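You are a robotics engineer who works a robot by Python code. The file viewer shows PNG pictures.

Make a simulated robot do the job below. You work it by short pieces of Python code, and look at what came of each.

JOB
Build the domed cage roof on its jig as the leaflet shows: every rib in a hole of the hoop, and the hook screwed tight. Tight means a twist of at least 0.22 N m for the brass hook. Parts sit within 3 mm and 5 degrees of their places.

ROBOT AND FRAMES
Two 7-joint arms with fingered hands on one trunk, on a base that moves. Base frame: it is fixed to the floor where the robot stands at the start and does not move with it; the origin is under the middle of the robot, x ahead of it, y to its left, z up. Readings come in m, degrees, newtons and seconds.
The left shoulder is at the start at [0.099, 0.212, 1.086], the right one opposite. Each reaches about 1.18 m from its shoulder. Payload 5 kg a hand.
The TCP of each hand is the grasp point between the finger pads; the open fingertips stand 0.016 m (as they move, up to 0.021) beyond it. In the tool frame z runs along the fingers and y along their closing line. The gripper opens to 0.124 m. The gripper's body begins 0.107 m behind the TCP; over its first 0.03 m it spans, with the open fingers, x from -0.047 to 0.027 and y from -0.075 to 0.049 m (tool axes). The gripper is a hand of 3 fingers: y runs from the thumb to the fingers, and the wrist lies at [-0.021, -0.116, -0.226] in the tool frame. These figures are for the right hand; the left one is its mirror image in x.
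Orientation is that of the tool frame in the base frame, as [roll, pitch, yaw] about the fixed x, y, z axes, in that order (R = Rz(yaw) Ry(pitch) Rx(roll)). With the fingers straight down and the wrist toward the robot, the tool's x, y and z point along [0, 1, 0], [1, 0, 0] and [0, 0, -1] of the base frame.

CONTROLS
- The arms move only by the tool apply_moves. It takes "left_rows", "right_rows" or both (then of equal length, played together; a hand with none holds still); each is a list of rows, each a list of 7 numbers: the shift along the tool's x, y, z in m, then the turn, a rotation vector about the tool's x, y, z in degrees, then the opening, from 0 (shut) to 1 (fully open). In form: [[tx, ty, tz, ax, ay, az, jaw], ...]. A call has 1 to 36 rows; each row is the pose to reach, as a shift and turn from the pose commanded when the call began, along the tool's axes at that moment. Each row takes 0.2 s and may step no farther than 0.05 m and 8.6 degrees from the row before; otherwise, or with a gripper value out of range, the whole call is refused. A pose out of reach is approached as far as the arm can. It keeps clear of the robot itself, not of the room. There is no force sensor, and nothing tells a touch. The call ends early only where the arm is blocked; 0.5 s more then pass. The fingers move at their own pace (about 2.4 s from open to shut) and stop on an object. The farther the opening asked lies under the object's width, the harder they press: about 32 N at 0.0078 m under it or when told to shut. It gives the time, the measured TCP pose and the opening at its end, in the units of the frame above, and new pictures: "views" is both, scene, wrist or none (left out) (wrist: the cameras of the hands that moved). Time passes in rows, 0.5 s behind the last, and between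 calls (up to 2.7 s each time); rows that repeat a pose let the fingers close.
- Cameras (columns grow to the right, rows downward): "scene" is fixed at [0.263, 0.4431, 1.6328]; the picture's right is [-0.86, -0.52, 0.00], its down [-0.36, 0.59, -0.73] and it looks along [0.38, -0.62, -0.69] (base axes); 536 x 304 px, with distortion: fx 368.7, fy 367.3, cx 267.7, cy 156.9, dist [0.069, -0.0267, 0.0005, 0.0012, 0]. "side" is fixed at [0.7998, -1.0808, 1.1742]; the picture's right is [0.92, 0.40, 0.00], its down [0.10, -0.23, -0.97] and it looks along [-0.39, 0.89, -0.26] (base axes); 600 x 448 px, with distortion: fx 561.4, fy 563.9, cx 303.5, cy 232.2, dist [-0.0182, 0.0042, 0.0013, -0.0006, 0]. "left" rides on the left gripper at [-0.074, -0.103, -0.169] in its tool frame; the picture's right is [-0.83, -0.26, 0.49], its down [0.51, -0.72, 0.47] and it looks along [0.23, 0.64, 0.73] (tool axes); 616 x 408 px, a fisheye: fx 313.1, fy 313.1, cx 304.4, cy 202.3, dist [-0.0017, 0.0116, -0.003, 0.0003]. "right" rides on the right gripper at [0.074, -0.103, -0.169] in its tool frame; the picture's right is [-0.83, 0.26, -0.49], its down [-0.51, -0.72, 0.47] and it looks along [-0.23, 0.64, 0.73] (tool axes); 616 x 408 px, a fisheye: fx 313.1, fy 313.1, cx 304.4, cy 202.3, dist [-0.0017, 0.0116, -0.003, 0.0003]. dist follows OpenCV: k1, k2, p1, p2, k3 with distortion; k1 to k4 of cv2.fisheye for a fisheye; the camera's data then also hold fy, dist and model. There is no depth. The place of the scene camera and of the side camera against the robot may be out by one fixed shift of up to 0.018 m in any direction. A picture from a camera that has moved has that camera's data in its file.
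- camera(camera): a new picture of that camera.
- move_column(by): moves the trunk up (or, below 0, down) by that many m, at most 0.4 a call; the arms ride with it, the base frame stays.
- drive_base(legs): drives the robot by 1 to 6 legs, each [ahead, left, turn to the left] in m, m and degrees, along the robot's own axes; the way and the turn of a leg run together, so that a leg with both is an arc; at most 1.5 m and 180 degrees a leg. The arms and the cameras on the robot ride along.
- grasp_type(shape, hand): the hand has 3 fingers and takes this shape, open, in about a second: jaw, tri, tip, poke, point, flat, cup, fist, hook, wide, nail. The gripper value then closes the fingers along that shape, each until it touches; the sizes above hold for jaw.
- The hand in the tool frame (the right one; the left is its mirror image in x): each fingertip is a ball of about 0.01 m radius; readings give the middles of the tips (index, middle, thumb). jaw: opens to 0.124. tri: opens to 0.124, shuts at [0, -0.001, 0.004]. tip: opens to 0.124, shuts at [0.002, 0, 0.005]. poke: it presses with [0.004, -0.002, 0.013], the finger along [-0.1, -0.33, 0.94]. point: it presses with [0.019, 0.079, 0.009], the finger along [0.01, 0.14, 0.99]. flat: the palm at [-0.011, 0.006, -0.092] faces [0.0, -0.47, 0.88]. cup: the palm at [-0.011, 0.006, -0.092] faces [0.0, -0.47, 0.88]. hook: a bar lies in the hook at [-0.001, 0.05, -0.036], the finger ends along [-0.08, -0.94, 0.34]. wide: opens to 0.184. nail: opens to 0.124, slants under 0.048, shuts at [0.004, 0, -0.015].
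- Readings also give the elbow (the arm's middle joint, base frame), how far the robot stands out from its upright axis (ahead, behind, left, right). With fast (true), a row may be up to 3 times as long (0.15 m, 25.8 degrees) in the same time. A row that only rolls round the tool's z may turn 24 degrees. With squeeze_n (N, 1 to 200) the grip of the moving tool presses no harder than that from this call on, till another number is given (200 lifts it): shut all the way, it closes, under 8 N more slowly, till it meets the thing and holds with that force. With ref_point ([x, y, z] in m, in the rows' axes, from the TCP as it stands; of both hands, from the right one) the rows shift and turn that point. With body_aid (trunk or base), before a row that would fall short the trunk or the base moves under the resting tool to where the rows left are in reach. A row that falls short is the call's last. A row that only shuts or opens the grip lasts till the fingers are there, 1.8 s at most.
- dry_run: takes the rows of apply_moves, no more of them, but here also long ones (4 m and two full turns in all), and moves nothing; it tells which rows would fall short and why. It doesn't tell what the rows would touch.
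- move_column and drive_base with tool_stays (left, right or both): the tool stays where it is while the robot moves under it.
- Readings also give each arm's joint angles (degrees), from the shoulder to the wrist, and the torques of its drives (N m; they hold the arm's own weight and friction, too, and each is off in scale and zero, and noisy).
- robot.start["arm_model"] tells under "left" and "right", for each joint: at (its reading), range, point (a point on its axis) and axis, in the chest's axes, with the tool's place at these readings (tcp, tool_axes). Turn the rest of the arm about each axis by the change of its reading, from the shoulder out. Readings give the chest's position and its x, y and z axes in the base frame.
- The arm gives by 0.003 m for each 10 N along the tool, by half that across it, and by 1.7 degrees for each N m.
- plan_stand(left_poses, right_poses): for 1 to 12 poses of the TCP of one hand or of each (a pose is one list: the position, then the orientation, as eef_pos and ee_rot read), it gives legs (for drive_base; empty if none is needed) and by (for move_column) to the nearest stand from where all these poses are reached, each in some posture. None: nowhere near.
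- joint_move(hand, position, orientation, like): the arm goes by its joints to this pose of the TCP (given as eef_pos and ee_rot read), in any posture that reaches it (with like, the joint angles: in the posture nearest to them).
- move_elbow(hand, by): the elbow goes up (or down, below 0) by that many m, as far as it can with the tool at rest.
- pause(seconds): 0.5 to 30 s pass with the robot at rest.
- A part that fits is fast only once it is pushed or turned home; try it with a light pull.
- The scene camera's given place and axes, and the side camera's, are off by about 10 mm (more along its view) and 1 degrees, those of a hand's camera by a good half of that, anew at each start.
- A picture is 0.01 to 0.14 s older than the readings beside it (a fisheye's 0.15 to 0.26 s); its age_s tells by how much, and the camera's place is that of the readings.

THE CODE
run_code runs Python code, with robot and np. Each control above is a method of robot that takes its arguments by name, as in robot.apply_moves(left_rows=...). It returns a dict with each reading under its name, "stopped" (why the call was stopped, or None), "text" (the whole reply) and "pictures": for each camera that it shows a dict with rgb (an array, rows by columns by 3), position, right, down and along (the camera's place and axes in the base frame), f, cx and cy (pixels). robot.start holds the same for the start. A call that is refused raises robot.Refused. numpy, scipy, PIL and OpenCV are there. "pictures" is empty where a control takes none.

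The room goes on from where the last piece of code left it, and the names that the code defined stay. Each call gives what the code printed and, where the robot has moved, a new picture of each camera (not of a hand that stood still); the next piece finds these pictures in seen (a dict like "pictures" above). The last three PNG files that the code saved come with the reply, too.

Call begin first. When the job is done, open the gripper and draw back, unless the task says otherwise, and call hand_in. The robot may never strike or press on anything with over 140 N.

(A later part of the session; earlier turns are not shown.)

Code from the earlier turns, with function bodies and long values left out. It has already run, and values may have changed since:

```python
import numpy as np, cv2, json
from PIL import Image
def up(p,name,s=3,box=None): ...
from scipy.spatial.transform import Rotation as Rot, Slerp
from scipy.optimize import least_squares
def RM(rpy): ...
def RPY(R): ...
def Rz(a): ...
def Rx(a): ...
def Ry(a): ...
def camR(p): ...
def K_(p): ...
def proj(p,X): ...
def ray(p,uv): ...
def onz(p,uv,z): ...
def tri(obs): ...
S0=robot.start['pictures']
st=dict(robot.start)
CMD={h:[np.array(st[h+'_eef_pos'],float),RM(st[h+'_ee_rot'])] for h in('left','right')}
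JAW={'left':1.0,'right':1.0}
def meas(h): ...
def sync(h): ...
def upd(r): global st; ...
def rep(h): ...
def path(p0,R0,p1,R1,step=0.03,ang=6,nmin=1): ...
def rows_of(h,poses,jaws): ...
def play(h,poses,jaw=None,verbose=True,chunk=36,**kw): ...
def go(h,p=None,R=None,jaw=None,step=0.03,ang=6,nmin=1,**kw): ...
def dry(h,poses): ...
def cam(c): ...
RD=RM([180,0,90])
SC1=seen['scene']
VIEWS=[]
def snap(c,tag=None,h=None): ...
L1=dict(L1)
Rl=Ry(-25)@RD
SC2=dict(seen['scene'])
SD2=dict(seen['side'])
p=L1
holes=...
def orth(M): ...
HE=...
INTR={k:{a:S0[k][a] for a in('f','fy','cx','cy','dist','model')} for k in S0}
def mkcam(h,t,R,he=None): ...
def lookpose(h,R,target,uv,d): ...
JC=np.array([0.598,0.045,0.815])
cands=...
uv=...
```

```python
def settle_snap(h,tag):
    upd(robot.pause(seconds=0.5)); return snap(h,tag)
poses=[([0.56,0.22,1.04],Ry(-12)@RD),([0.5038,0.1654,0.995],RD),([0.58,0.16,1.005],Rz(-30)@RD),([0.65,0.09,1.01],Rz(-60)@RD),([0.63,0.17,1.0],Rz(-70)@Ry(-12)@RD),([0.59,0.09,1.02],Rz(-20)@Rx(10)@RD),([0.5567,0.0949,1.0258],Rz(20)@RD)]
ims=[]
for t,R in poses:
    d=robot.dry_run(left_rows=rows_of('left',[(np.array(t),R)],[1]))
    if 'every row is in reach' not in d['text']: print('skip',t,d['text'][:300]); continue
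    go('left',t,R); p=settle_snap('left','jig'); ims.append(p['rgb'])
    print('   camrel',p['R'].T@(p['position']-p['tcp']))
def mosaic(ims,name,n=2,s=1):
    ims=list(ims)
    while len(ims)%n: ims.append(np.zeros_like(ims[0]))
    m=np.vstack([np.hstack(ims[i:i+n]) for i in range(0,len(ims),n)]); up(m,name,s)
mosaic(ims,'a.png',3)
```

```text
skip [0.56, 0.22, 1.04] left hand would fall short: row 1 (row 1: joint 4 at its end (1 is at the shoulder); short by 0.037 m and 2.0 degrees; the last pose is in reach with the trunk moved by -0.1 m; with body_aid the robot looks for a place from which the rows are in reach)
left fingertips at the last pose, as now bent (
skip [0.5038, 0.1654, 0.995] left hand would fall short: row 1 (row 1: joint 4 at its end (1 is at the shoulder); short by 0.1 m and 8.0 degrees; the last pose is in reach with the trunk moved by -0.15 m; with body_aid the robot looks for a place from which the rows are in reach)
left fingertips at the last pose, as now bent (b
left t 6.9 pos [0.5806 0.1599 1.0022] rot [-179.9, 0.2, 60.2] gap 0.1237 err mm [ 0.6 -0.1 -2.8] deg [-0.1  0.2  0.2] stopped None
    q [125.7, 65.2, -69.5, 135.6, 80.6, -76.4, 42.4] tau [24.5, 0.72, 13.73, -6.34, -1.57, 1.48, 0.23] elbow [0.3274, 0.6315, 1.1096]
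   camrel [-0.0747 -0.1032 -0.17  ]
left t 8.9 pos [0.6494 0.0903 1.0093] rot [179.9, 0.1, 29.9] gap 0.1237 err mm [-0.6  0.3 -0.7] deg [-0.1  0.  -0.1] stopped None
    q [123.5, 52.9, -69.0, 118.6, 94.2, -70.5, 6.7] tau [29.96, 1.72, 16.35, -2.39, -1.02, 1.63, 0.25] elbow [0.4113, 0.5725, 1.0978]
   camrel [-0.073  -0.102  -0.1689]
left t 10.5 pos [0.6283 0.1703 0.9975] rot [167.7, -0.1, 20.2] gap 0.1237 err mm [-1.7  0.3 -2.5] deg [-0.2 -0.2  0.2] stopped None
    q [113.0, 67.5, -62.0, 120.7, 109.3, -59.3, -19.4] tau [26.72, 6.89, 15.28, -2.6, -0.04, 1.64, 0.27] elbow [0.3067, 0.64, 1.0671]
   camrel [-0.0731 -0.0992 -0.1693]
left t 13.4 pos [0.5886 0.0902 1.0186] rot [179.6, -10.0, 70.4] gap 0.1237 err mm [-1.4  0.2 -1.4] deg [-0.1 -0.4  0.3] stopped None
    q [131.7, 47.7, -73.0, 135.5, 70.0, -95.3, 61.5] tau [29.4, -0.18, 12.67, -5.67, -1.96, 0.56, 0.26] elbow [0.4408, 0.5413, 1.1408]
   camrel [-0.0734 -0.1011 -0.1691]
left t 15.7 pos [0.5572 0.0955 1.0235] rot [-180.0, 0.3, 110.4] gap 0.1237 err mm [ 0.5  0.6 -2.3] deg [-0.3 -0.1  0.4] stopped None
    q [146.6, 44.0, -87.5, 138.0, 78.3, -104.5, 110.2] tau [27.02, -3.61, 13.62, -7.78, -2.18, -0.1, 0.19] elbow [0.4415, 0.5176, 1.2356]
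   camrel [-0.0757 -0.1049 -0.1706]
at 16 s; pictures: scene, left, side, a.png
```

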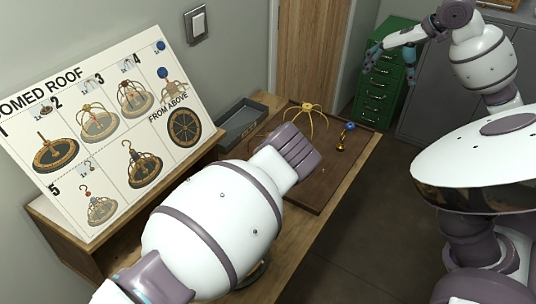

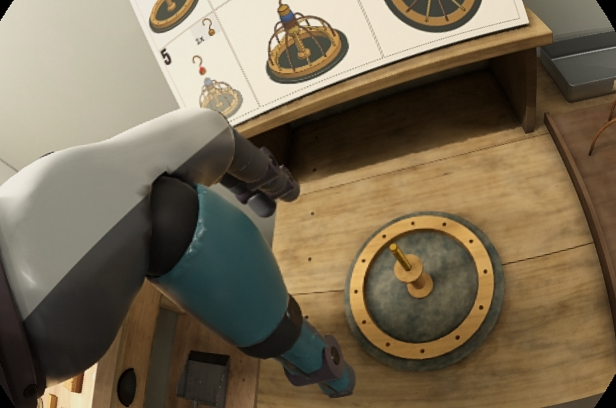

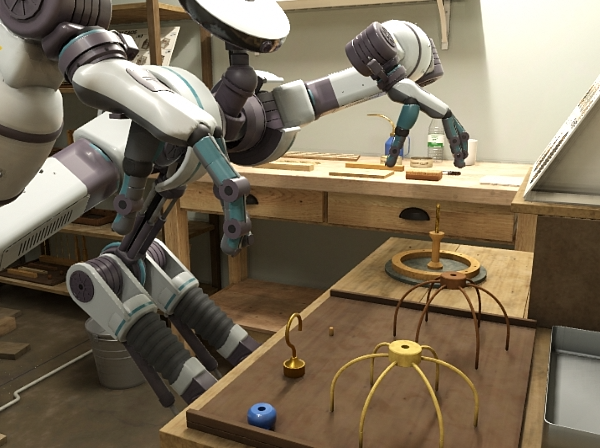

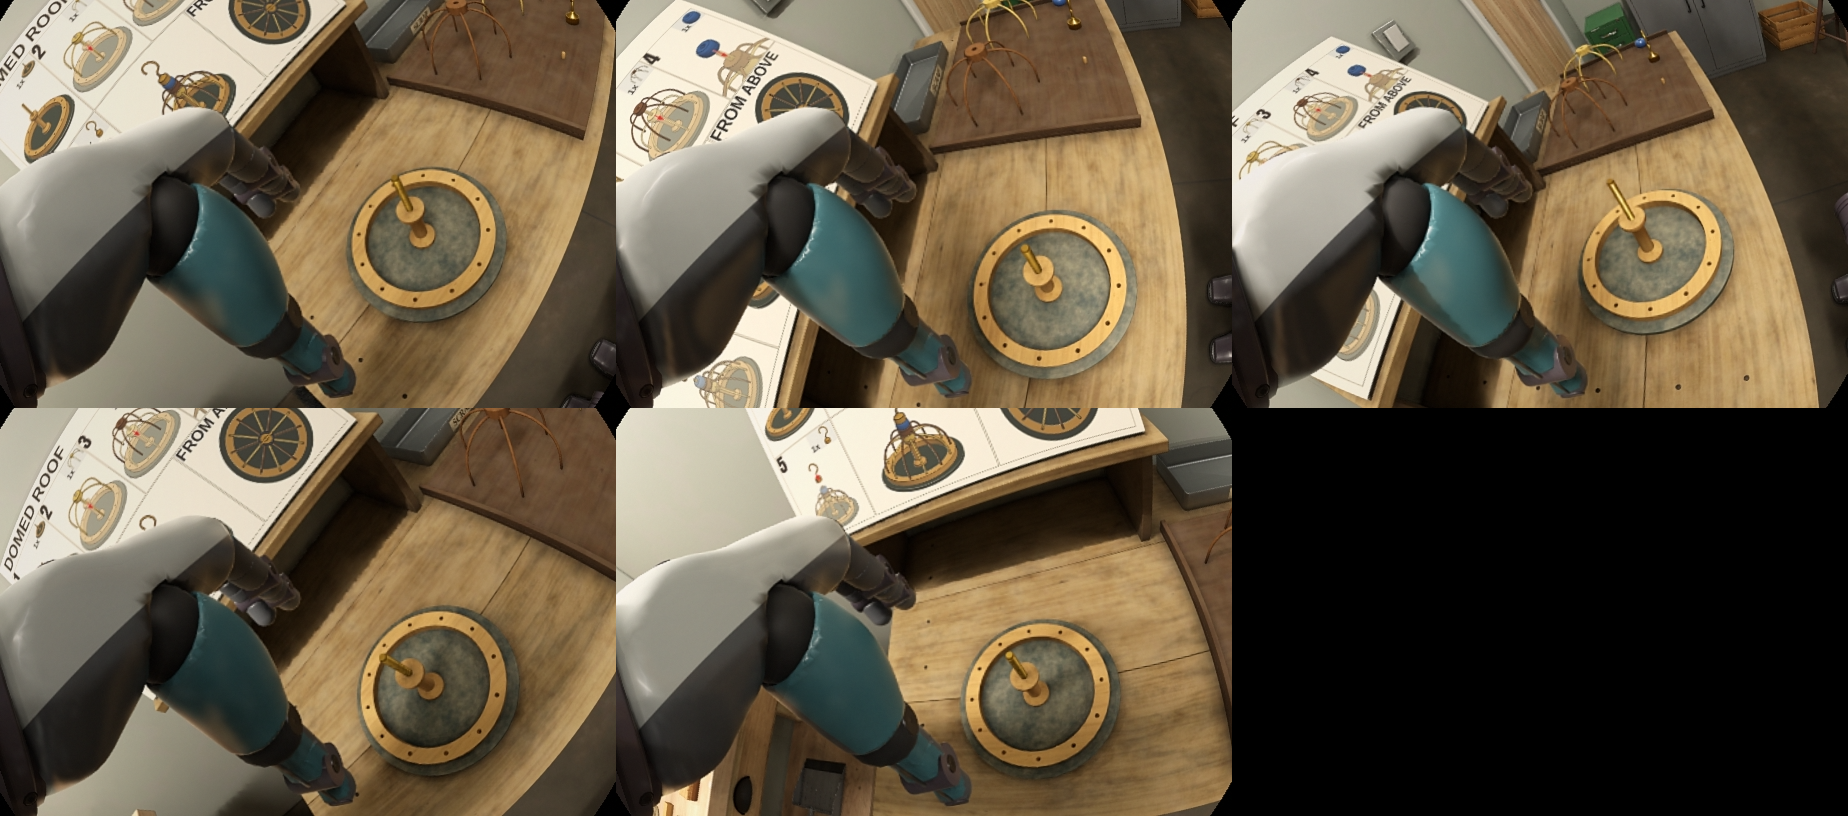

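```python
cm=[([0.52,0.12,1.12-0.0],RD)]+poses[2:]
for v,(t,R) in zip(VIEWS,cm): v['cmd']=(np.array(t),R)
def snap(c,tag=None):
    p=dict(cam(c)); p['cam']=c
    if c in('left','right'): p['tcp'],p['R']=meas(c); p['cmd']=(CMD[c][0].copy(),CMD[c][1].copy()); p['gap']=st[c+'_finger_gap']
    p['tag']=tag; VIEWS.append(p); return p
for v in VIEWS:
    t,R=v['cmd']; print(R.T@(v['position']-t),Rot.from_matrix(camR(v).T@(R@HE['left'][1]).T).as_rotvec(degrees=True))
def ok(h,t,R,v=True):
    d=robot.dry_run(**{h+'_rows':rows_of(h,[(np.array(t,float),R)],[JAW[h]])})
    o='every row is in reach' in d['text']
    if not o and v: print('NO',np.array(t),RPY(R).round(0),d['text'][:260].split('\n')[0])
    return o
go('left',[0.60,0.15,1.06],Rz(-40)@RD)
if ok('left',[0.62,0.45,1.06],Rz(-70)@RD): go('left',[0.62,0.45,1.06],Rz(-70)@RD)
for t in ([0.681,-0.517,0.89],[0.69,-0.30,0.91],[0.54,-0.588,0.82],[0.523,-0.468,0.82],[0.6,0.045,0.90],[0.6,0.045,1.02]):
    print(t,[a for a in range(-90,151,30) if ok('right',t,Rz(a)@RD,False)])
```

```text
[-0.0771 -0.1033 -0.1681] [ 0.0418 -0.0013 -0.0709]
[-0.0741 -0.1021 -0.1674] [-0.1051  0.0615  0.0062]
[-0.0732 -0.1031 -0.1679] [-0.2612 -0.0939  0.0014]
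[-0.0747 -0.1004 -0.167 ] [-0.0945 -0.1407  0.1514]
[-0.0748 -0.1023 -0.1673] [ 0.143  -0.2928  0.2746]
[-0.0756 -0.1037 -0.1687] [-0.0675 -0.0791  0.3221]
left t 18.8 pos [0.5997 0.1494 1.058 ] rot [180.0, -0.1, 50.2] gap 0.1237 err mm [-0.3 -0.6 -2. ] deg [ 0.1 -0.1  0.2] stopped None
    q [139.8, 63.2, -79.6, 128.4, 92.2, -71.0, 29.2] tau [25.24, -3.78, 13.74, -6.51, -1.39, 1.14, 0.15] elbow [0.332, 0.625, 1.1667]
left t 21.5 pos [0.6196 0.4494 1.0592] rot [-180.0, 0.1, 20.0] gap 0.1237 err mm [-0.4 -0.6 -0.8] deg [-0.   0.1  0. ] stopped None
    q [129.0, 80.9, -71.6, 100.8, 122.1, -85.7, -44.7] tau [20.91, -1.27, 15.03, -2.76, -0.11, 0.81, 0.46] elbow [0.2058, 0.6781, 1.1162]
[0.681, -0.517, 0.89] [-90, -60, -30, 0, 30, 60, 90, 120, 150]
[0.69, -0.3, 0.91] [-90, -60, -30, 0, 30, 60, 90, 120, 150]
[0.54, -0.588, 0.82] [-90, -60, -30, 0, 30, 60, 90, 120, 150]
[0.523, -0.468, 0.82] [-90, -60, -30, 0, 30, 60, 90, 120, 150]
[0.6, 0.045, 0.9] [30, 60, 90, 120]
[0.6, 0.045, 1.02] [30, 60, 90, 120]
at 21 s; pictures: scene, left, side
```

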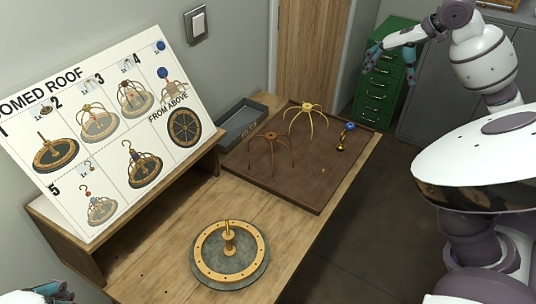

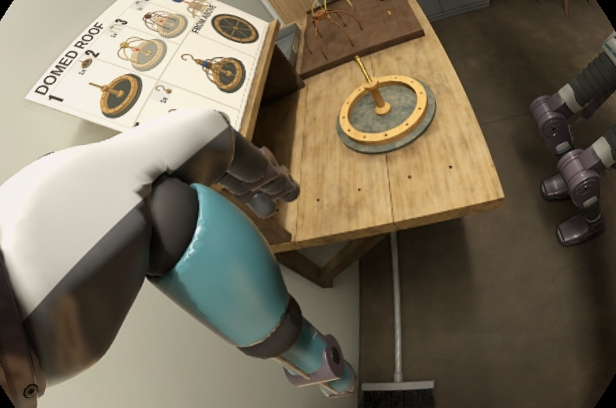

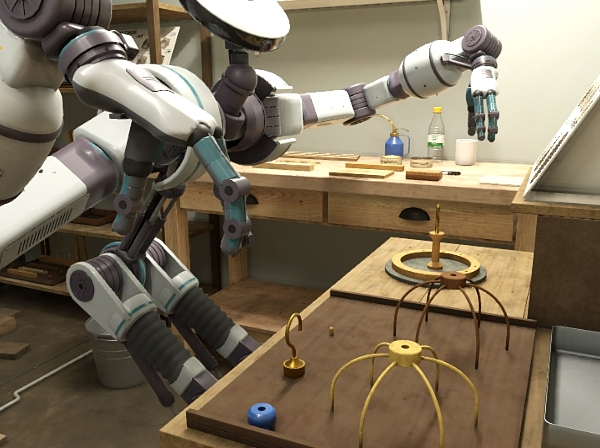

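```python
snap('left','jig')
ims=[]
def tour(h,poses,tag):
    out=[]
    for t,R in poses:
        if not ok(h,t,R): continue
        r=go(h,t,R,verbose=False)
        if r['stopped']: break
        p=settle_snap(h,tag); out.append(p['rgb']); print(len(VIEWS)-1,t,RPY(R).round(0),st[h+'_joint angles'])
    return out
poses=[([0.50,-0.60,1.0],Rz(0)@RD),([0.62,-0.62,1.0],Rz(0)@RD),([0.68,-0.60,1.01],Rz(40)@RD),([0.62,-0.42,1.02],Rz(0)@RD),([0.66,-0.40,1.02],Rz(45)@RD),([0.56,-0.50,1.01],Rz(70)@RD)]
ims=tour('right',poses,'tray')
mosaic(ims,'a.png',3)
poses=[([0.58,-0.10,1.03],Rz(20)@RD),([0.59,-0.06,1.005],Rz(40)@RD),([0.64,0.0,1.01],Rz(65)@RD),([0.66,0.03,1.01],Rz(95)@RD),([0.64,-0.08,1.0],Rz(70)@Ry(-12)@RD),([0.60,0.0,1.02],Rz(35)@Rx(-10)@RD)]
ims=tour('right',poses,'jig')
mosaic(ims,'b.png',3)
```

```text
7 [0.5, -0.6, 1.0] [180.   0.  90.] [12.0, 66.2, 60.0, 120.8, 78.8, -93.7, 9.8]
8 [0.62, -0.62, 1.0] [180.   0.  90.] [13.2, 81.4, 44.9, 107.0, 81.3, -77.4, 11.0]
9 [0.68, -0.6, 1.01] [180.   0. 130.] [6.6, 99.1, 36.4, 87.9, 120.4, -68.0, -39.6]
10 [0.62, -0.42, 1.02] [180.   0.  90.] [15.0, 95.6, 37.7, 124.7, 81.0, -71.9, 40.2]
11 [0.66, -0.4, 1.02] [180.   0. 135.] [5.5, 103.8, 39.5, 109.0, 116.6, -59.0, -20.5]
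12 [0.56, -0.5, 1.01] [180.   0. 160.] [11.5, 88.8, 41.9, 105.2, 123.1, -84.7, -51.5]
13 [0.58, -0.1, 1.03] [180.   0. 110.] [4.3, 133.3, 48.3, 135.4, 85.8, -50.0, 66.8]
14 [0.59, -0.06, 1.005] [180.   0. 130.] [-3.6, 134.2, 51.0, 131.6, 90.1, -40.3, 45.3]
15 [0.64, 0.0, 1.01] [180.   0. 155.] [-17.1, 139.4, 62.2, 117.2, 112.5, -39.8, 2.9]
16 [0.66, 0.03, 1.01] [-180.    0. -175.] [-31.1, 143.6, 76.0, 104.0, 129.9, -54.9, -37.9]
17 [0.64, -0.08, 1.0] [168.   0. 160.] [-26.4, 122.1, 68.4, 120.4, 117.7, -37.3, -18.0]
18 [0.6, 0.0, 1.02] [180.  10. 125.] [-10.5, 144.3, 63.7, 130.1, 79.5, -56.0, 61.3]
at 49 s; pictures: scene, right, side, a.png, b.png
```

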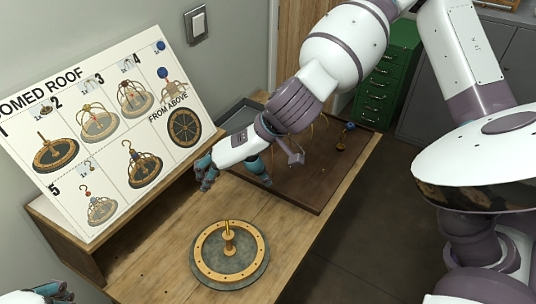

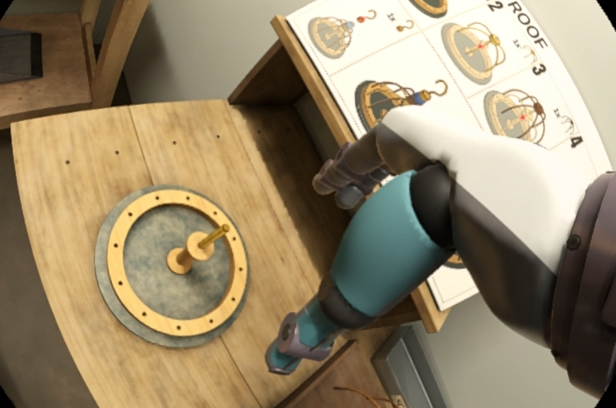

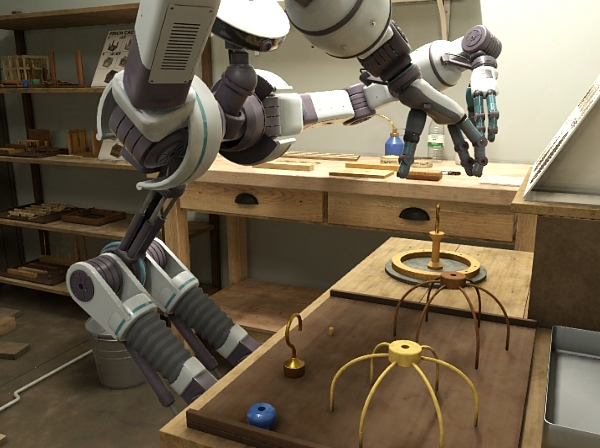

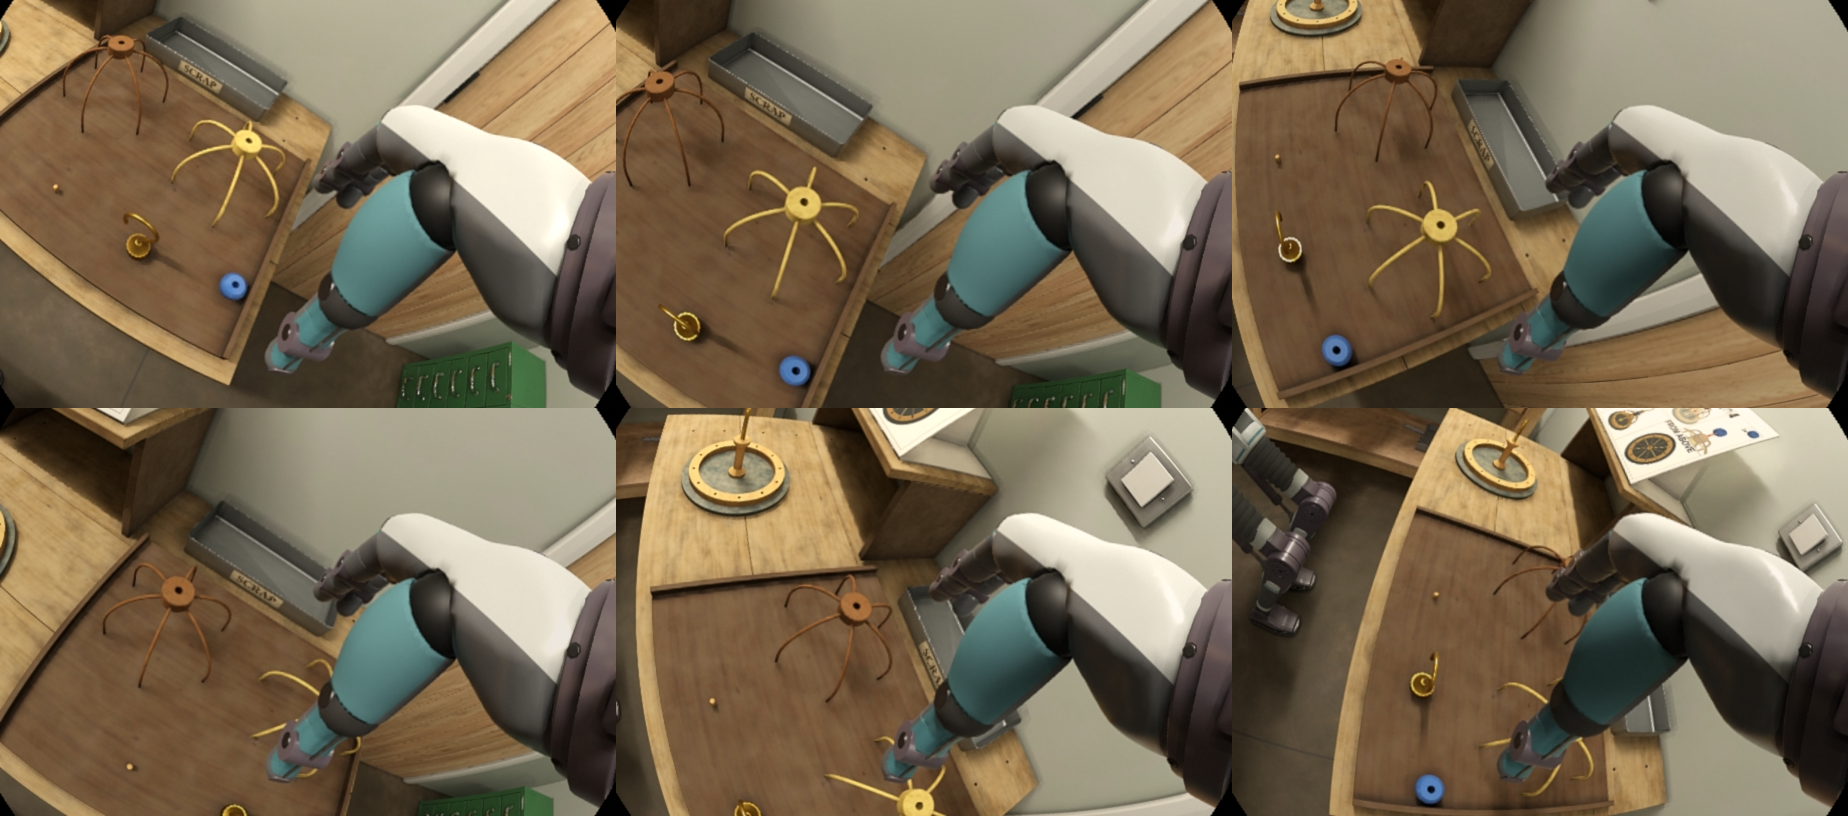

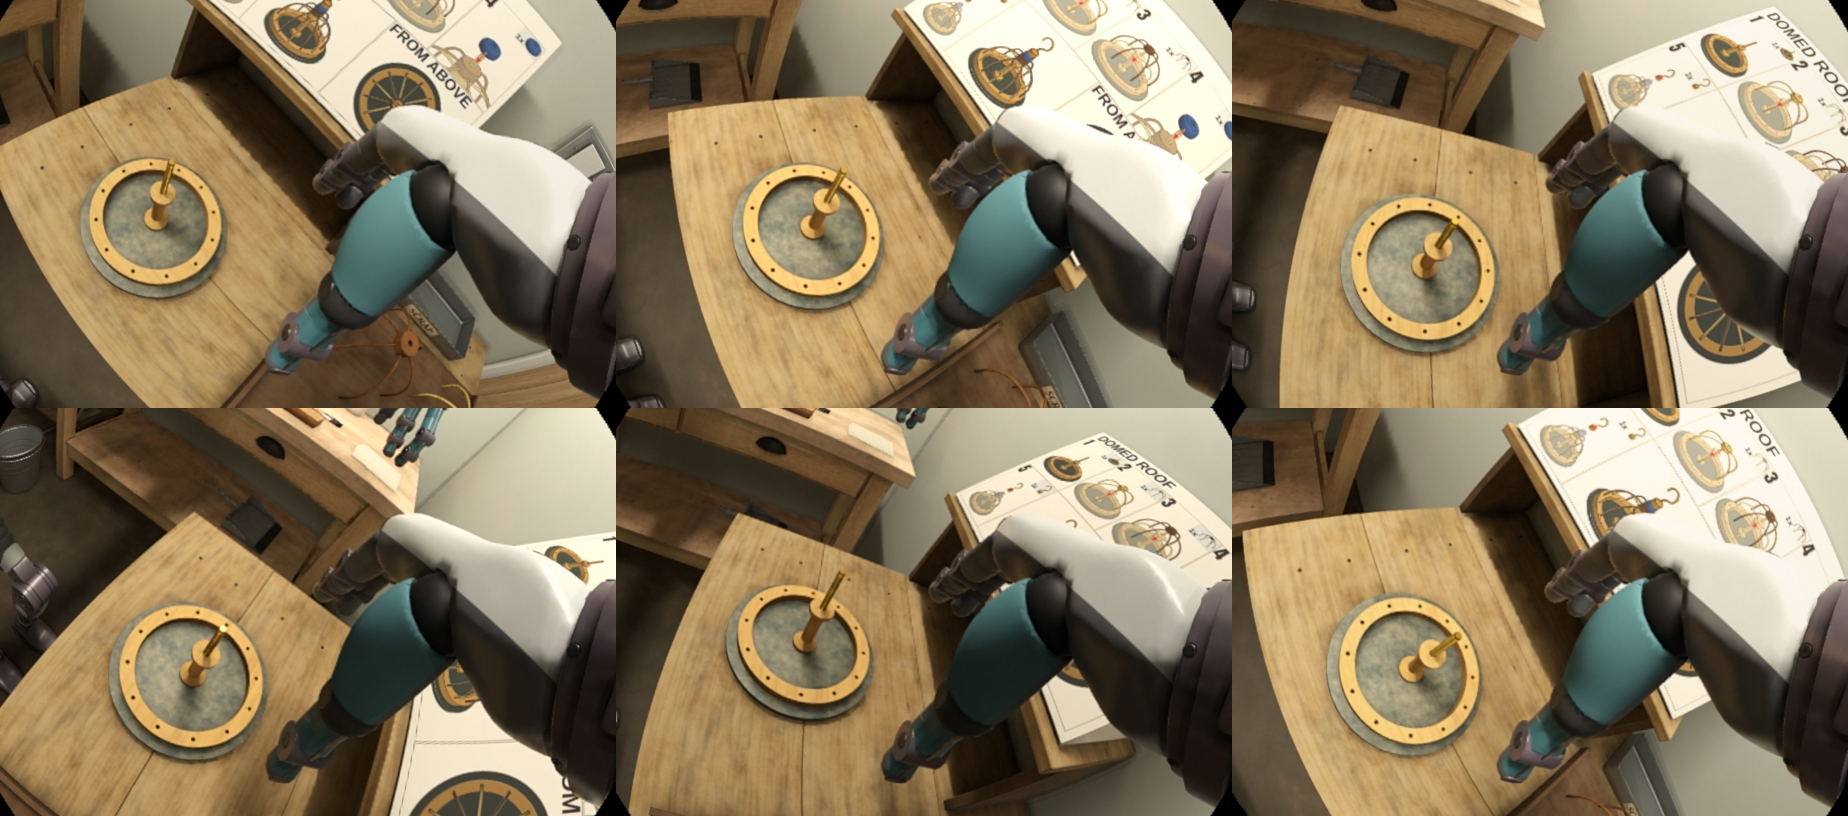

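```python
from scipy import ndimage as ndi
def holes3(c,r,a0): 
    a=np.radians(a0+30*np.arange(12)); return np.c_[c[0]+r*np.cos(a),c[1]+r*np.sin(a),np.full(12,c[2])]
def blobmap(rgb,s=1.2):
    g=np.log(rgb[...,0].astype(float)+20)
    bh=ndi.grey_closing(g,size=(7,7))-g
    return ndi.gaussian_filter(bh,s*0.7),bh
def centroid(rgb,uv,rad=3.2):
    g=rgb[...,0].astype(float)
    u,v=uv
    for it in range(4):
        x0,y0=int(round(u)),int(round(v)); n=int(rad+3)
        yy,xx=np.mgrid[y0-n:y0+n+1,x0-n:x0+n+1]
        if yy.min()<0 or xx.min()<0 or yy.max()>=g.shape[0] or xx.max()>=g.shape[1]: return None,0
        w=g[yy,xx]; d=np.hypot(xx-u,yy-v)
        bg=np.median(w[(d>rad)&(d<rad+1.3)])
        m=np.clip(bg-w-0.12*bg,0,None)*(d<rad)
        if m.sum()<1: return None,0
        u=(m*xx).sum()/m.sum(); v=(m*yy).sum()/m.sum()
    return np.array([u,v]),m.max()/bg
def findholes(p,pred,sr=12,rad=3.2):
    B,_=blobmap(p['rgb'])
    best=None
    for dx in np.arange(-sr,sr+.1,1):
        for dy in np.arange(-sr,sr+.1,1):
            s=np.sqrt(np.clip(ndi.map_coordinates(B,[pred[:,1]+dy,pred[:,0]+dx],order=1),0,0.6)).sum()
            if best is None or s>best[0]: best=(s,dx,dy)
    out={}
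    for i,q in enumerate(pred+best[1:]):
        c,s=centroid(p['rgb'],q,rad)
        if c is not None and s>0.2 and np.linalg.norm(c-q)<2.5: out[i]=c
    return out,best
JIG=dict(c=np.array([0.600,0.045,0.815]),r=0.083,a=-0.8)
for i,v in enumerate(VIEWS):
    if v['tag']=='jig' :
        v['holes'],b=findholes(v,proj(v,holes3(JIG['c'],JIG['r'],JIG['a'])),rad=3.2 if i!=6 else 2.2); print(i,v['cam'],len(v['holes']),np.round(b,1))
def bundle(views,src='tcp'):
    n=len(views)
    def unpack(x):
        he={'left':[HE0['left'][0]+x[5:8],HE0['left'][1]@Rot.from_rotvec(x[8:11]).as_matrix()],'right':[HE0['right'][0]+x[11:14],HE0['right'][1]@Rot.from_rotvec(x[14:17]).as_matrix()]}
        return he
    def base(v):
        h=v['cam']
        if src=='tcp': return v['tcp'],v['R']
        if src=='cmd': return v['cmd']
        R2=orth(camR(v).T)@HE0[h][1].T; t2=v['position']-R2@HE0[h][0]
        if src=='cam': return t2,R2
        return (t2+v['tcp'])/2,orth(R2+v['R'])
    def f(x):
        he=unpack(x); H=holes3(x[:3],x[3],x[4]); res=[]
        for k,v in enumerate(views):
            t,R=base(v); d=x[17+6*k:23+6*k]
            c=mkcam(v['cam'],t+d[:3],Rot.from_rotvec(d[3:]).as_matrix()@R,he[v['cam']])
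            idx=list(v['holes']); res.append(((proj(c,H[idx])-np.array([v['holes'][i] for i in idx]))/0.15).ravel())
            res.append(d[:3]/0.0006); res.append(d[3:]/np.radians(0.15))
        res+= [x[5:8]/0.005,x[11:14]/0.005,x[8:11]/0.012,x[14:17]/0.012]
        return np.concatenate(res)
    x0=np.r_[JIG['c'],JIG['r'],JIG['a'],np.zeros(12+6*n)]
    s=least_squares(f,x0,loss='soft_l1',f_scale=2,x_scale=np.r_[[1e-3]*4,0.1,[1e-3]*(12+6*n)])
    x=s.x; D=x[17:].reshape(n,6); C=np.linalg.inv(s.jac.T@s.jac); sd=np.sqrt(np.diag(C))
    print(src,'cost',round(s.cost,1),'jig',x[:5],'sd',sd[:5]); print(' L',x[5:8]*1000,np.degrees(x[8:11]),'R',x[11:14]*1000,np.degrees(x[14:17]),'sd',sd[11:14]*1000,np.degrees(sd[14:17])); print(' pose rms',D[:,:3].std(0)*1000,np.degrees(D[:,3:].std(0)))
    return x,unpack(x)
HE0={h:[HE[h][0].copy(),HE[h][1].copy()] for h in HE}
vs=[v for v in VIEWS if len(v.get('holes',{}))>=8]
for src in('tcp','cmd','cam','avg'): x,he=bundle(vs,src)
```

```text
0 left 12 [7.8 2.  2. ]
1 left 12 [7.5 3.  3. ]
2 left 12 [6.9 6.  5. ]
3 left 12 [7.2 4.  0. ]
4 left 12 [8. 0. 6.]
5 left 12 [8.5 0.  4. ]
6 left 5 [ 4.5  1.  -1. ]
13 right 12 [ 6.2 -2.  -8. ]
14 right 7 [  4.8  -2.  -12. ]
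15 right 5 [ 4.4 -1.  -3. ]
16 right 4 [ 4.3  2.  -3. ]
17 right 3 [  5. -12.   8.]
18 right 12 [  6.1  -1.  -10. ]
tcp cost 46.9 jig [ 0.5961  0.0521  0.8217  0.0805 -1.3832] sd [0.0006 0.0006 0.0023 0.0004 0.3091]
 L [4.7063 5.2781 9.5584] [ 0.4807 -0.07    0.4549] R [ 3.1983 -8.077   1.9265] [-0.1849  0.6466 -0.4315] sd [1.4233 1.3394 2.9902] [0.222  0.1986 0.2516]
 pose rms [0.5614 0.2665 0.4209] [0.0508 0.0491 0.0533]
cmd cost 48.6 jig [ 0.5965  0.0513  0.8231  0.0806 -1.3949] sd [0.0006 0.0006 0.0024 0.0004 0.3025]
 L [3.8352 5.4224 9.3832] [ 0.4691 -0.1155  0.2895] R [ 2.5651 -7.2527  0.3001] [-0.1043  0.6924 -0.4484] sd [1.4328 1.3637 2.9311] [0.2223 0.1988 0.2536]
 pose rms [0.366  0.3355 0.3017] [0.0397 0.0788 0.15  ]
cam cost 45.2 jig [ 0.5972  0.0493  0.8296  0.0804 -1.176 ] sd [0.0006 0.0006 0.0024 0.0004 0.301 ]
 L [2.9293 6.7895 2.6969] [ 0.3439 -0.1126  0.2379] R [ 0.9486 -6.7397 -4.8964] [ 0.0447  0.4981 -0.4886] sd [1.4395 1.3811 2.8534] [0.2186 0.1942 0.2484]
 pose rms [0.246  0.6245 0.3028] [0.0868 0.0489 0.0511]
avg cost 41.7 jig [ 0.5966  0.0507  0.8256  0.0805 -1.2831] sd [0.0006 0.0006 0.0023 0.0004 0.2997]
 L [3.8087 6.0218 6.1682] [ 0.4143 -0.0897  0.3489] R [ 2.0753 -7.4521 -1.4385] [-0.0722  0.5739 -0.4582] sd [1.4025 1.3385 2.8392] [0.2176 0.1945 0.2466]
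 pose rms [0.2995 0.3424 0.2703] [0.0341 0.0391 0.0391]
at 49 s; pictures: none, as the robot has not moved
```

```python
def vpose(v):
    h=v['cam']
    R2=orth(camR(v).T)@HE0[h][1].T; t2=v['position']-R2@HE0[h][0]
    return (t2+v['tcp'])/2,orth(R2+v['R'])
def vc(v):
    if v['cam'] in('left','right'):
        c=mkcam(v['cam'],*(v['pose'] if 'pose' in v else vpose(v)))
    else: c=dict(FIX[v['cam']])
    c['rgb']=v['rgb']; return c
HE=he; JIG=dict(c=x[:3].copy(),r=x[3],a=x[4])
def draw(p,pts,name=None,s=5,box=None,col=(255,0,0),lines=None,pad=15):
    uv=proj(p,pts)
    if box is None: box=(int(max(0,uv[:,0].min()-pad)),int(max(0,uv[:,1].min()-pad)),int(min(p['rgb'].shape[1],uv[:,0].max()+pad)),int(min(p['rgb'].shape[0],uv[:,1].max()+pad)))
    im=cv2.resize(p['rgb'][box[1]:box[3],box[0]:box[2]],None,fx=s,fy=s,interpolation=cv2.INTER_CUBIC)
    for q in (uv-box[:2]+0.5)*s-0.5: cv2.circle(im,(int(round(q[0])),int(round(q[1]))),2,col,-1)
    for L in (lines or []):
        q=(proj(p,L)-box[:2]+0.5)*s-0.5; cv2.polylines(im,[np.round(q).astype(np.int32)],False,(0,255,255),1,cv2.LINE_AA)
    if name: Image.fromarray(im).save(name)
    return im,box
for i,v in enumerate(VIEWS):
    if v['tag']=='jig' :
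        v['holes'],b=findholes(v,proj(vc(v),holes3(JIG['c'],JIG['r'],JIG['a'])),sr=8,rad=3.2 if i!=6 else 2.2); print(i,v['cam'],len(v['holes']),np.round(b,1))
vs=[v for v in VIEWS if len(v.get('holes',{}))>=8]
for src in('tcp','cmd','cam','avg'): x,he=bundle(vs,src)
HE=he; JIG=dict(c=x[:3].copy(),r=x[3],a=x[4])
```

```text
0 left 12 [8.2 0.  0. ]
1 left 12 [8.9 0.  0. ]
2 left 12 [9.1 0.  0. ]
3 left 12 [8.4 0.  0. ]
4 left 12 [9.2 0.  1. ]
5 left 12 [9.3 0.  0. ]
6 left 5 [4.8 0.  1. ]
13 right 12 [8.3 0.  0. ]
14 right 12 [ 8.6  0.  -1. ]
15 right 12 [ 9.1  0.  -2. ]
16 right 12 [ 9.2  0.  -2. ]
17 right 12 [8.2 0.  0. ]
18 right 12 [ 8.7 -1.   0. ]
tcp cost 52.0 jig [ 0.596   0.0518  0.8211  0.0807 -1.2956] sd [0.0005 0.0005 0.002  0.0004 0.264 ]
 L [4.2833 5.1998 9.4131] [ 0.4173 -0.1036  0.3992] R [ 3.0274 -8.4598  2.2465] [-0.1209  0.6976 -0.4626] sd [1.0444 0.961  2.7029] [0.1614 0.1552 0.1957]
 pose rms [0.4807 0.2478 0.4055] [0.0505 0.0531 0.054 ]
cmd cost 59.6 jig [ 0.5956  0.0516  0.8251  0.0807 -1.4854] sd [0.0005 0.0005 0.002  0.0004 0.2623]
 L [3.8619 4.767  6.9479] [ 0.4834 -0.0722  0.3682] R [ 2.9782 -8.9262 -1.7221] [-0.1637  0.8549 -0.2517] sd [1.0558 1.0231 2.6456] [0.1626 0.1549 0.1962]
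 pose rms [0.3843 0.5504 0.3102] [0.0735 0.0901 0.1409]
cam cost 63.4 jig [ 0.5959  0.05    0.8288  0.0805 -1.5208] sd [0.0006 0.0005 0.002  0.0004 0.2714]
 L [3.6391 5.3159 2.9322] [0.4991 0.0458 0.4883] R [ 2.9793 -9.2984 -4.4821] [-0.1824  0.7213 -0.2432] sd [1.1206 1.0814 2.6144] [0.1665 0.1588 0.2   ]
 pose rms [0.427  0.9067 0.3964] [0.1065 0.049  0.0621]
avg cost 48.7 jig [ 0.5959  0.0509  0.8249  0.0806 -1.423 ] sd [0.0005 0.0005 0.0019 0.0004 0.2592]
 L [3.9617 5.1565 6.0166] [ 0.4644 -0.0266  0.4576] R [ 3.0959 -9.0285 -1.261 ] [-0.1601  0.7166 -0.3429] sd [1.0376 0.988  2.5793] [0.1599 0.1531 0.1923]
 pose rms [0.2636 0.4333 0.2997] [0.048  0.0314 0.0478]
at 49 s; pictures: none, as the robot has not moved
```

```python
def grid(p,box,s,name=None,step=10):
    im=p['rgb'] if isinstance(p,dict) else p
    im=cv2.resize(im[box[1]:box[3],box[0]:box[2]],None,fx=s,fy=s,interpolation=cv2.INTER_CUBIC).copy()
    for x in range((box[0]//step+1)*step,box[2],step):
        X=int((x-box[0]+0.5)*s-0.5); cv2.line(im,(X,0),(X,6),(255,255,255),1)
        if x%(2*step)==0: cv2.putText(im,str(x),(X-12,18),cv2.FONT_HERSHEY_SIMPLEX,0.4,(255,255,255),1)
    for y in range((box[1]//step+1)*step,box[3],step):
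        Y=int((y-box[1]+0.5)*s-0.5); cv2.line(im,(0,Y),(6,Y),(255,255,255),1)
        if y%(2*step)==0: cv2.putText(im,str(y),(8,Y+4),cv2.FONT_HERSHEY_SIMPLEX,0.4,(255,255,255),1)
    if name: Image.fromarray(im).save(name)
    return im
def hcat(ims,name):
    H=max(i.shape[0] for i in ims); Image.fromarray(np.hstack([np.pad(i,((0,H-i.shape[0]),(0,4),(0,0))) for i in ims])).save(name)
hcat([grid(VIEWS[8],(100,160,250,310),6),grid(VIEWS[9],(120,175,270,325),6)],'a.png')
hcat([grid(VIEWS[10],(90,150,240,300),6),grid(VIEWS[11],(140,155,290,305),6)],'b.png')
grid(SD2,(320,260,520,448),7,'c.png')
```

```text
at 49 s; pictures: a.png, b.png, c.png
```

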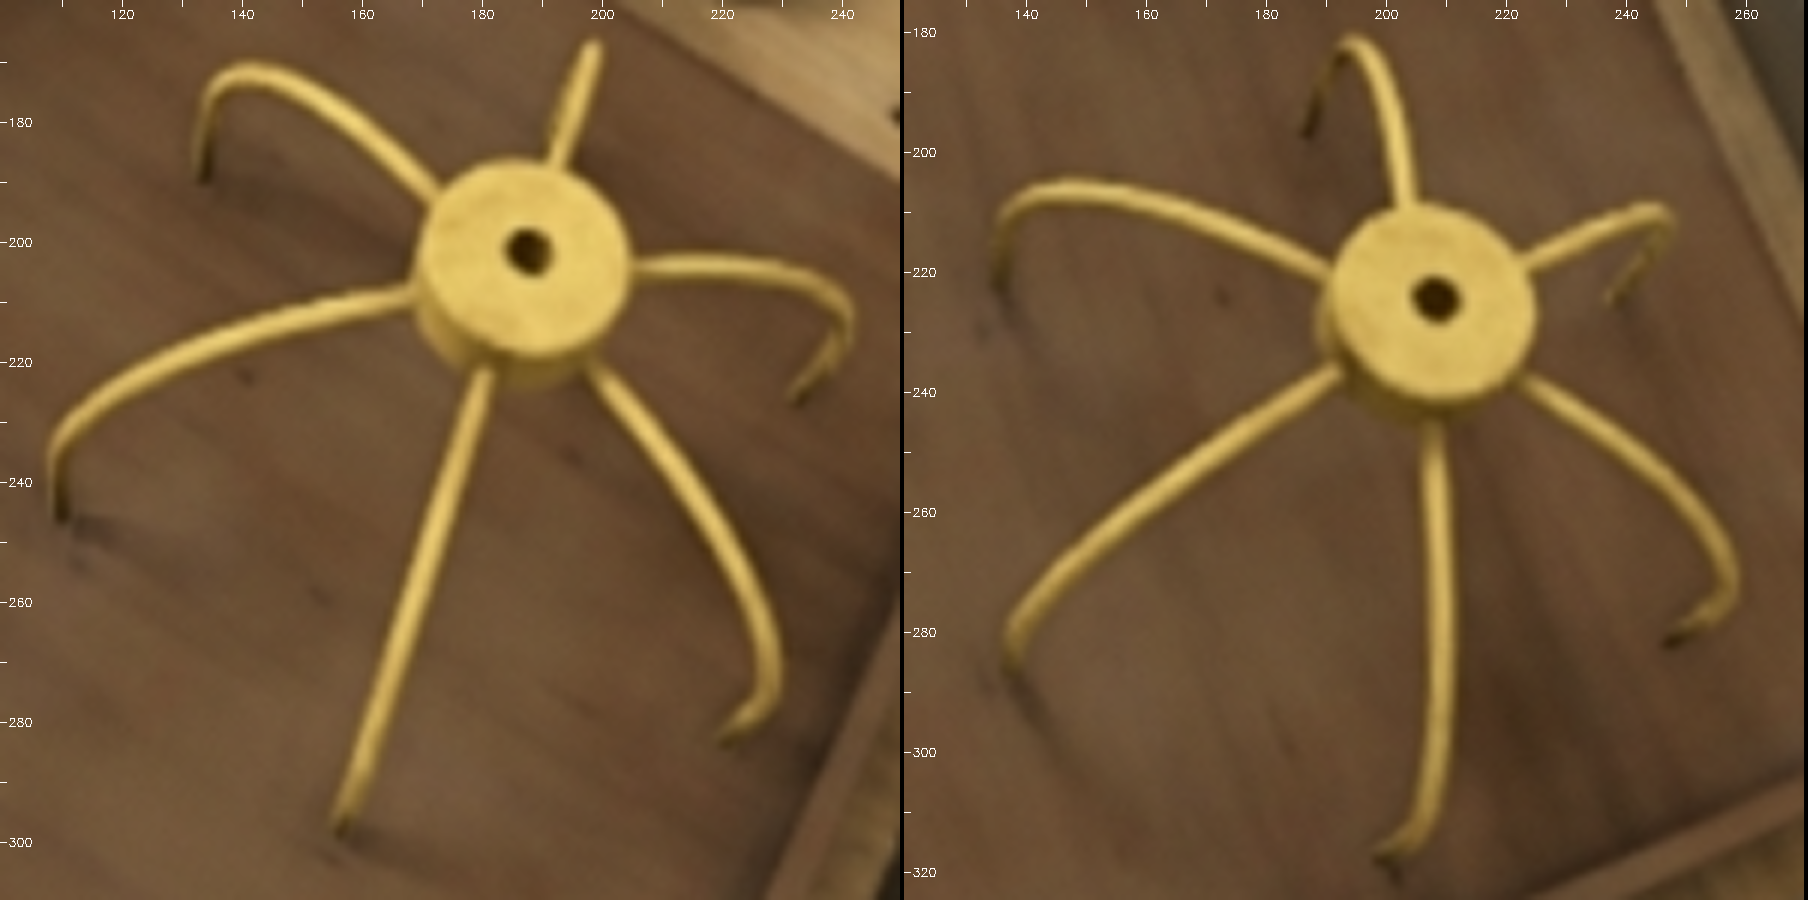

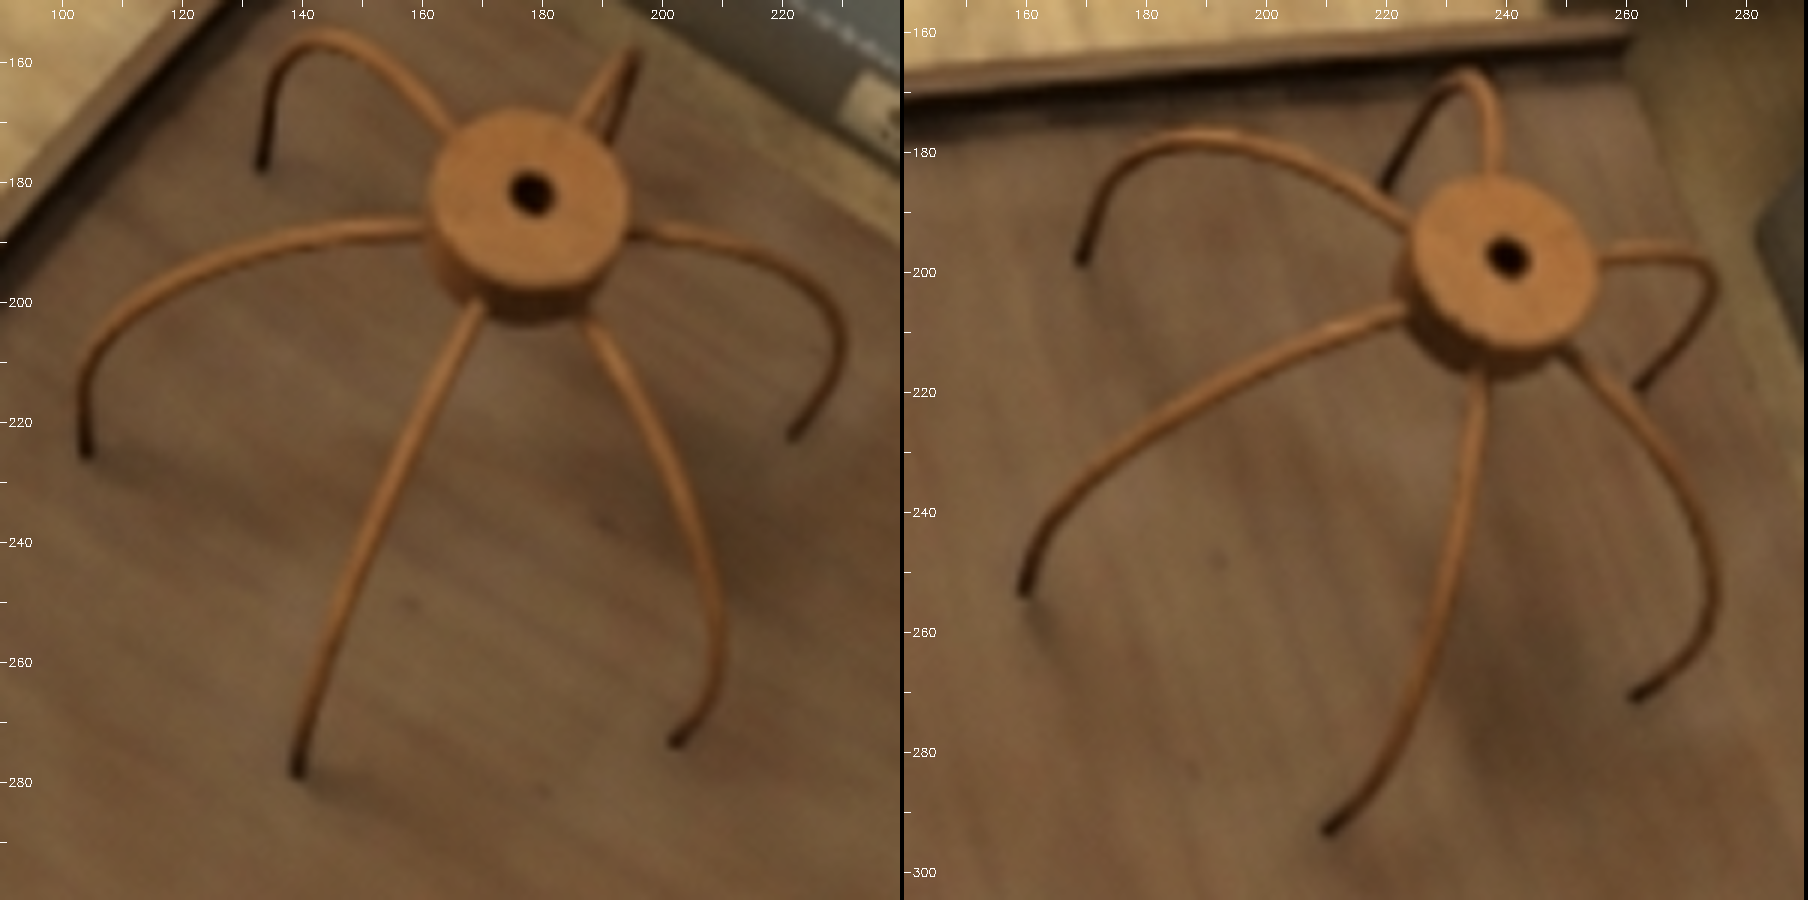

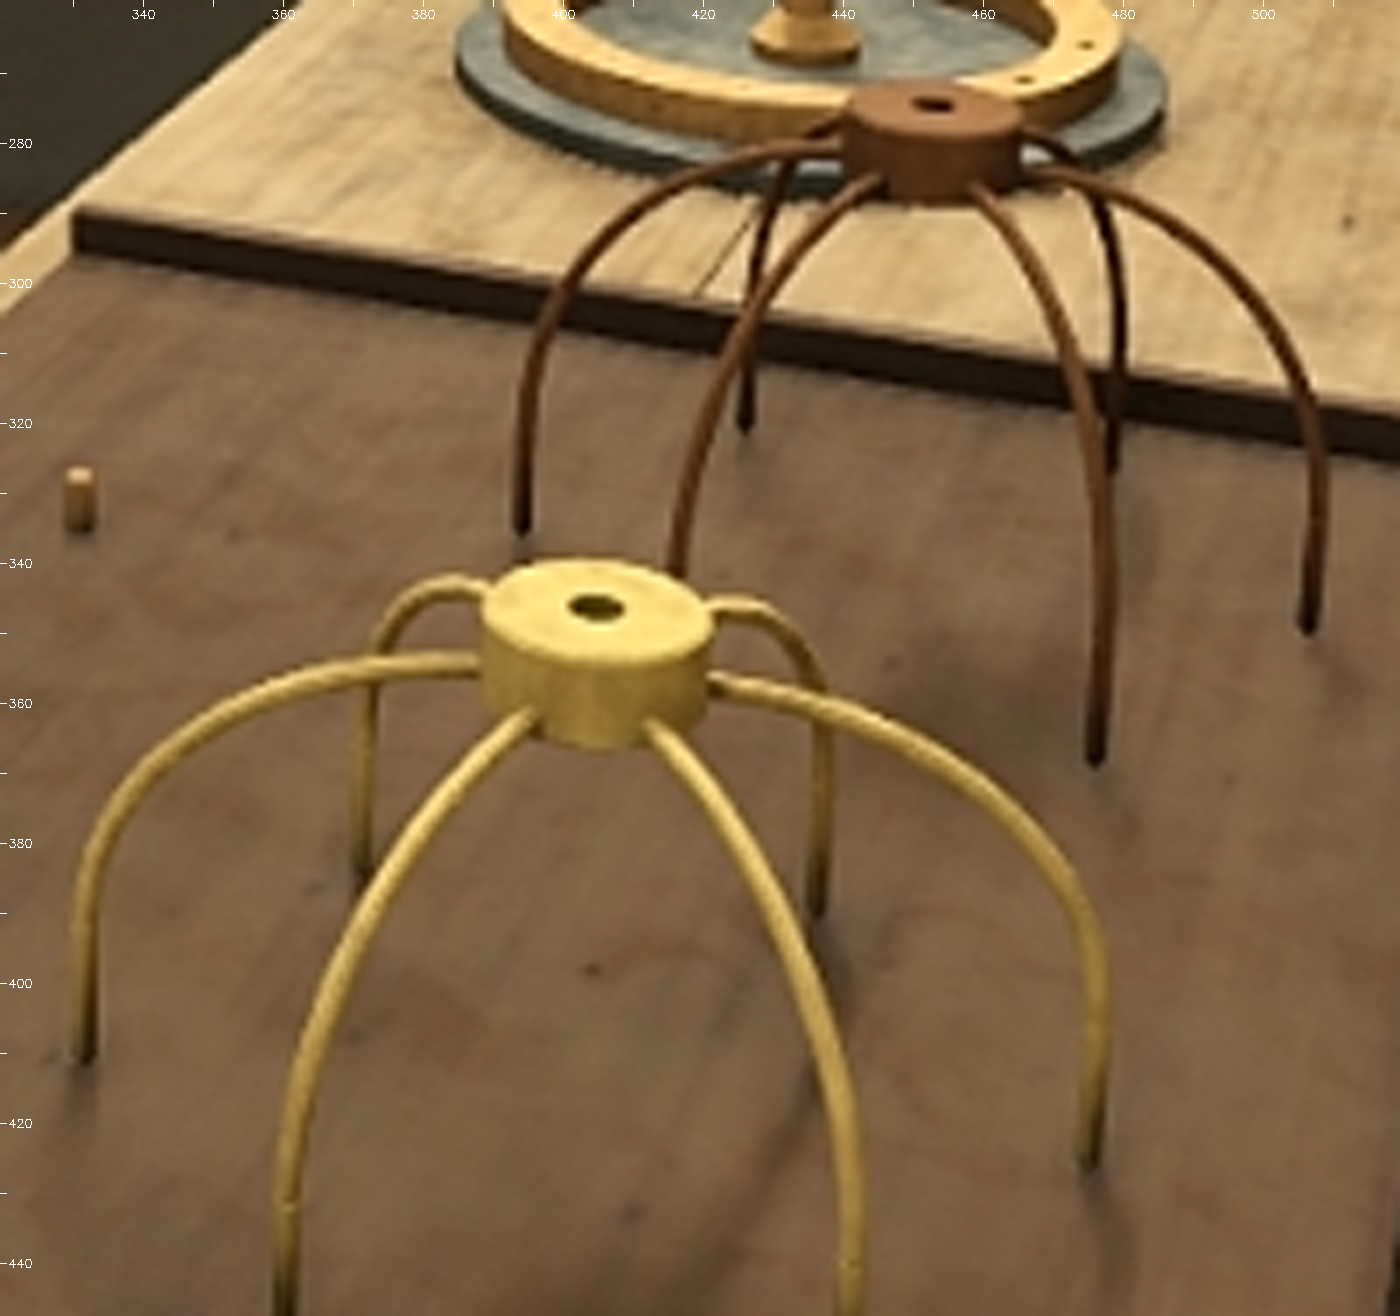

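```python
hcat([grid(SD2,(230,300,345,440),7),grid(SD2,(380,195,495,295),8)],'a.png')
hcat([grid(SC2,(235,90,365,190),7),grid(SC2,(185,210,275,300),9)],'b.png')
hcat([grid(VIEWS[7],(40,170,260,310),4),grid(VIEWS[8],(30,285,210,400),5)],'c.png')
```

```text
at 49 s; pictures: a.png, b.png, c.png
```

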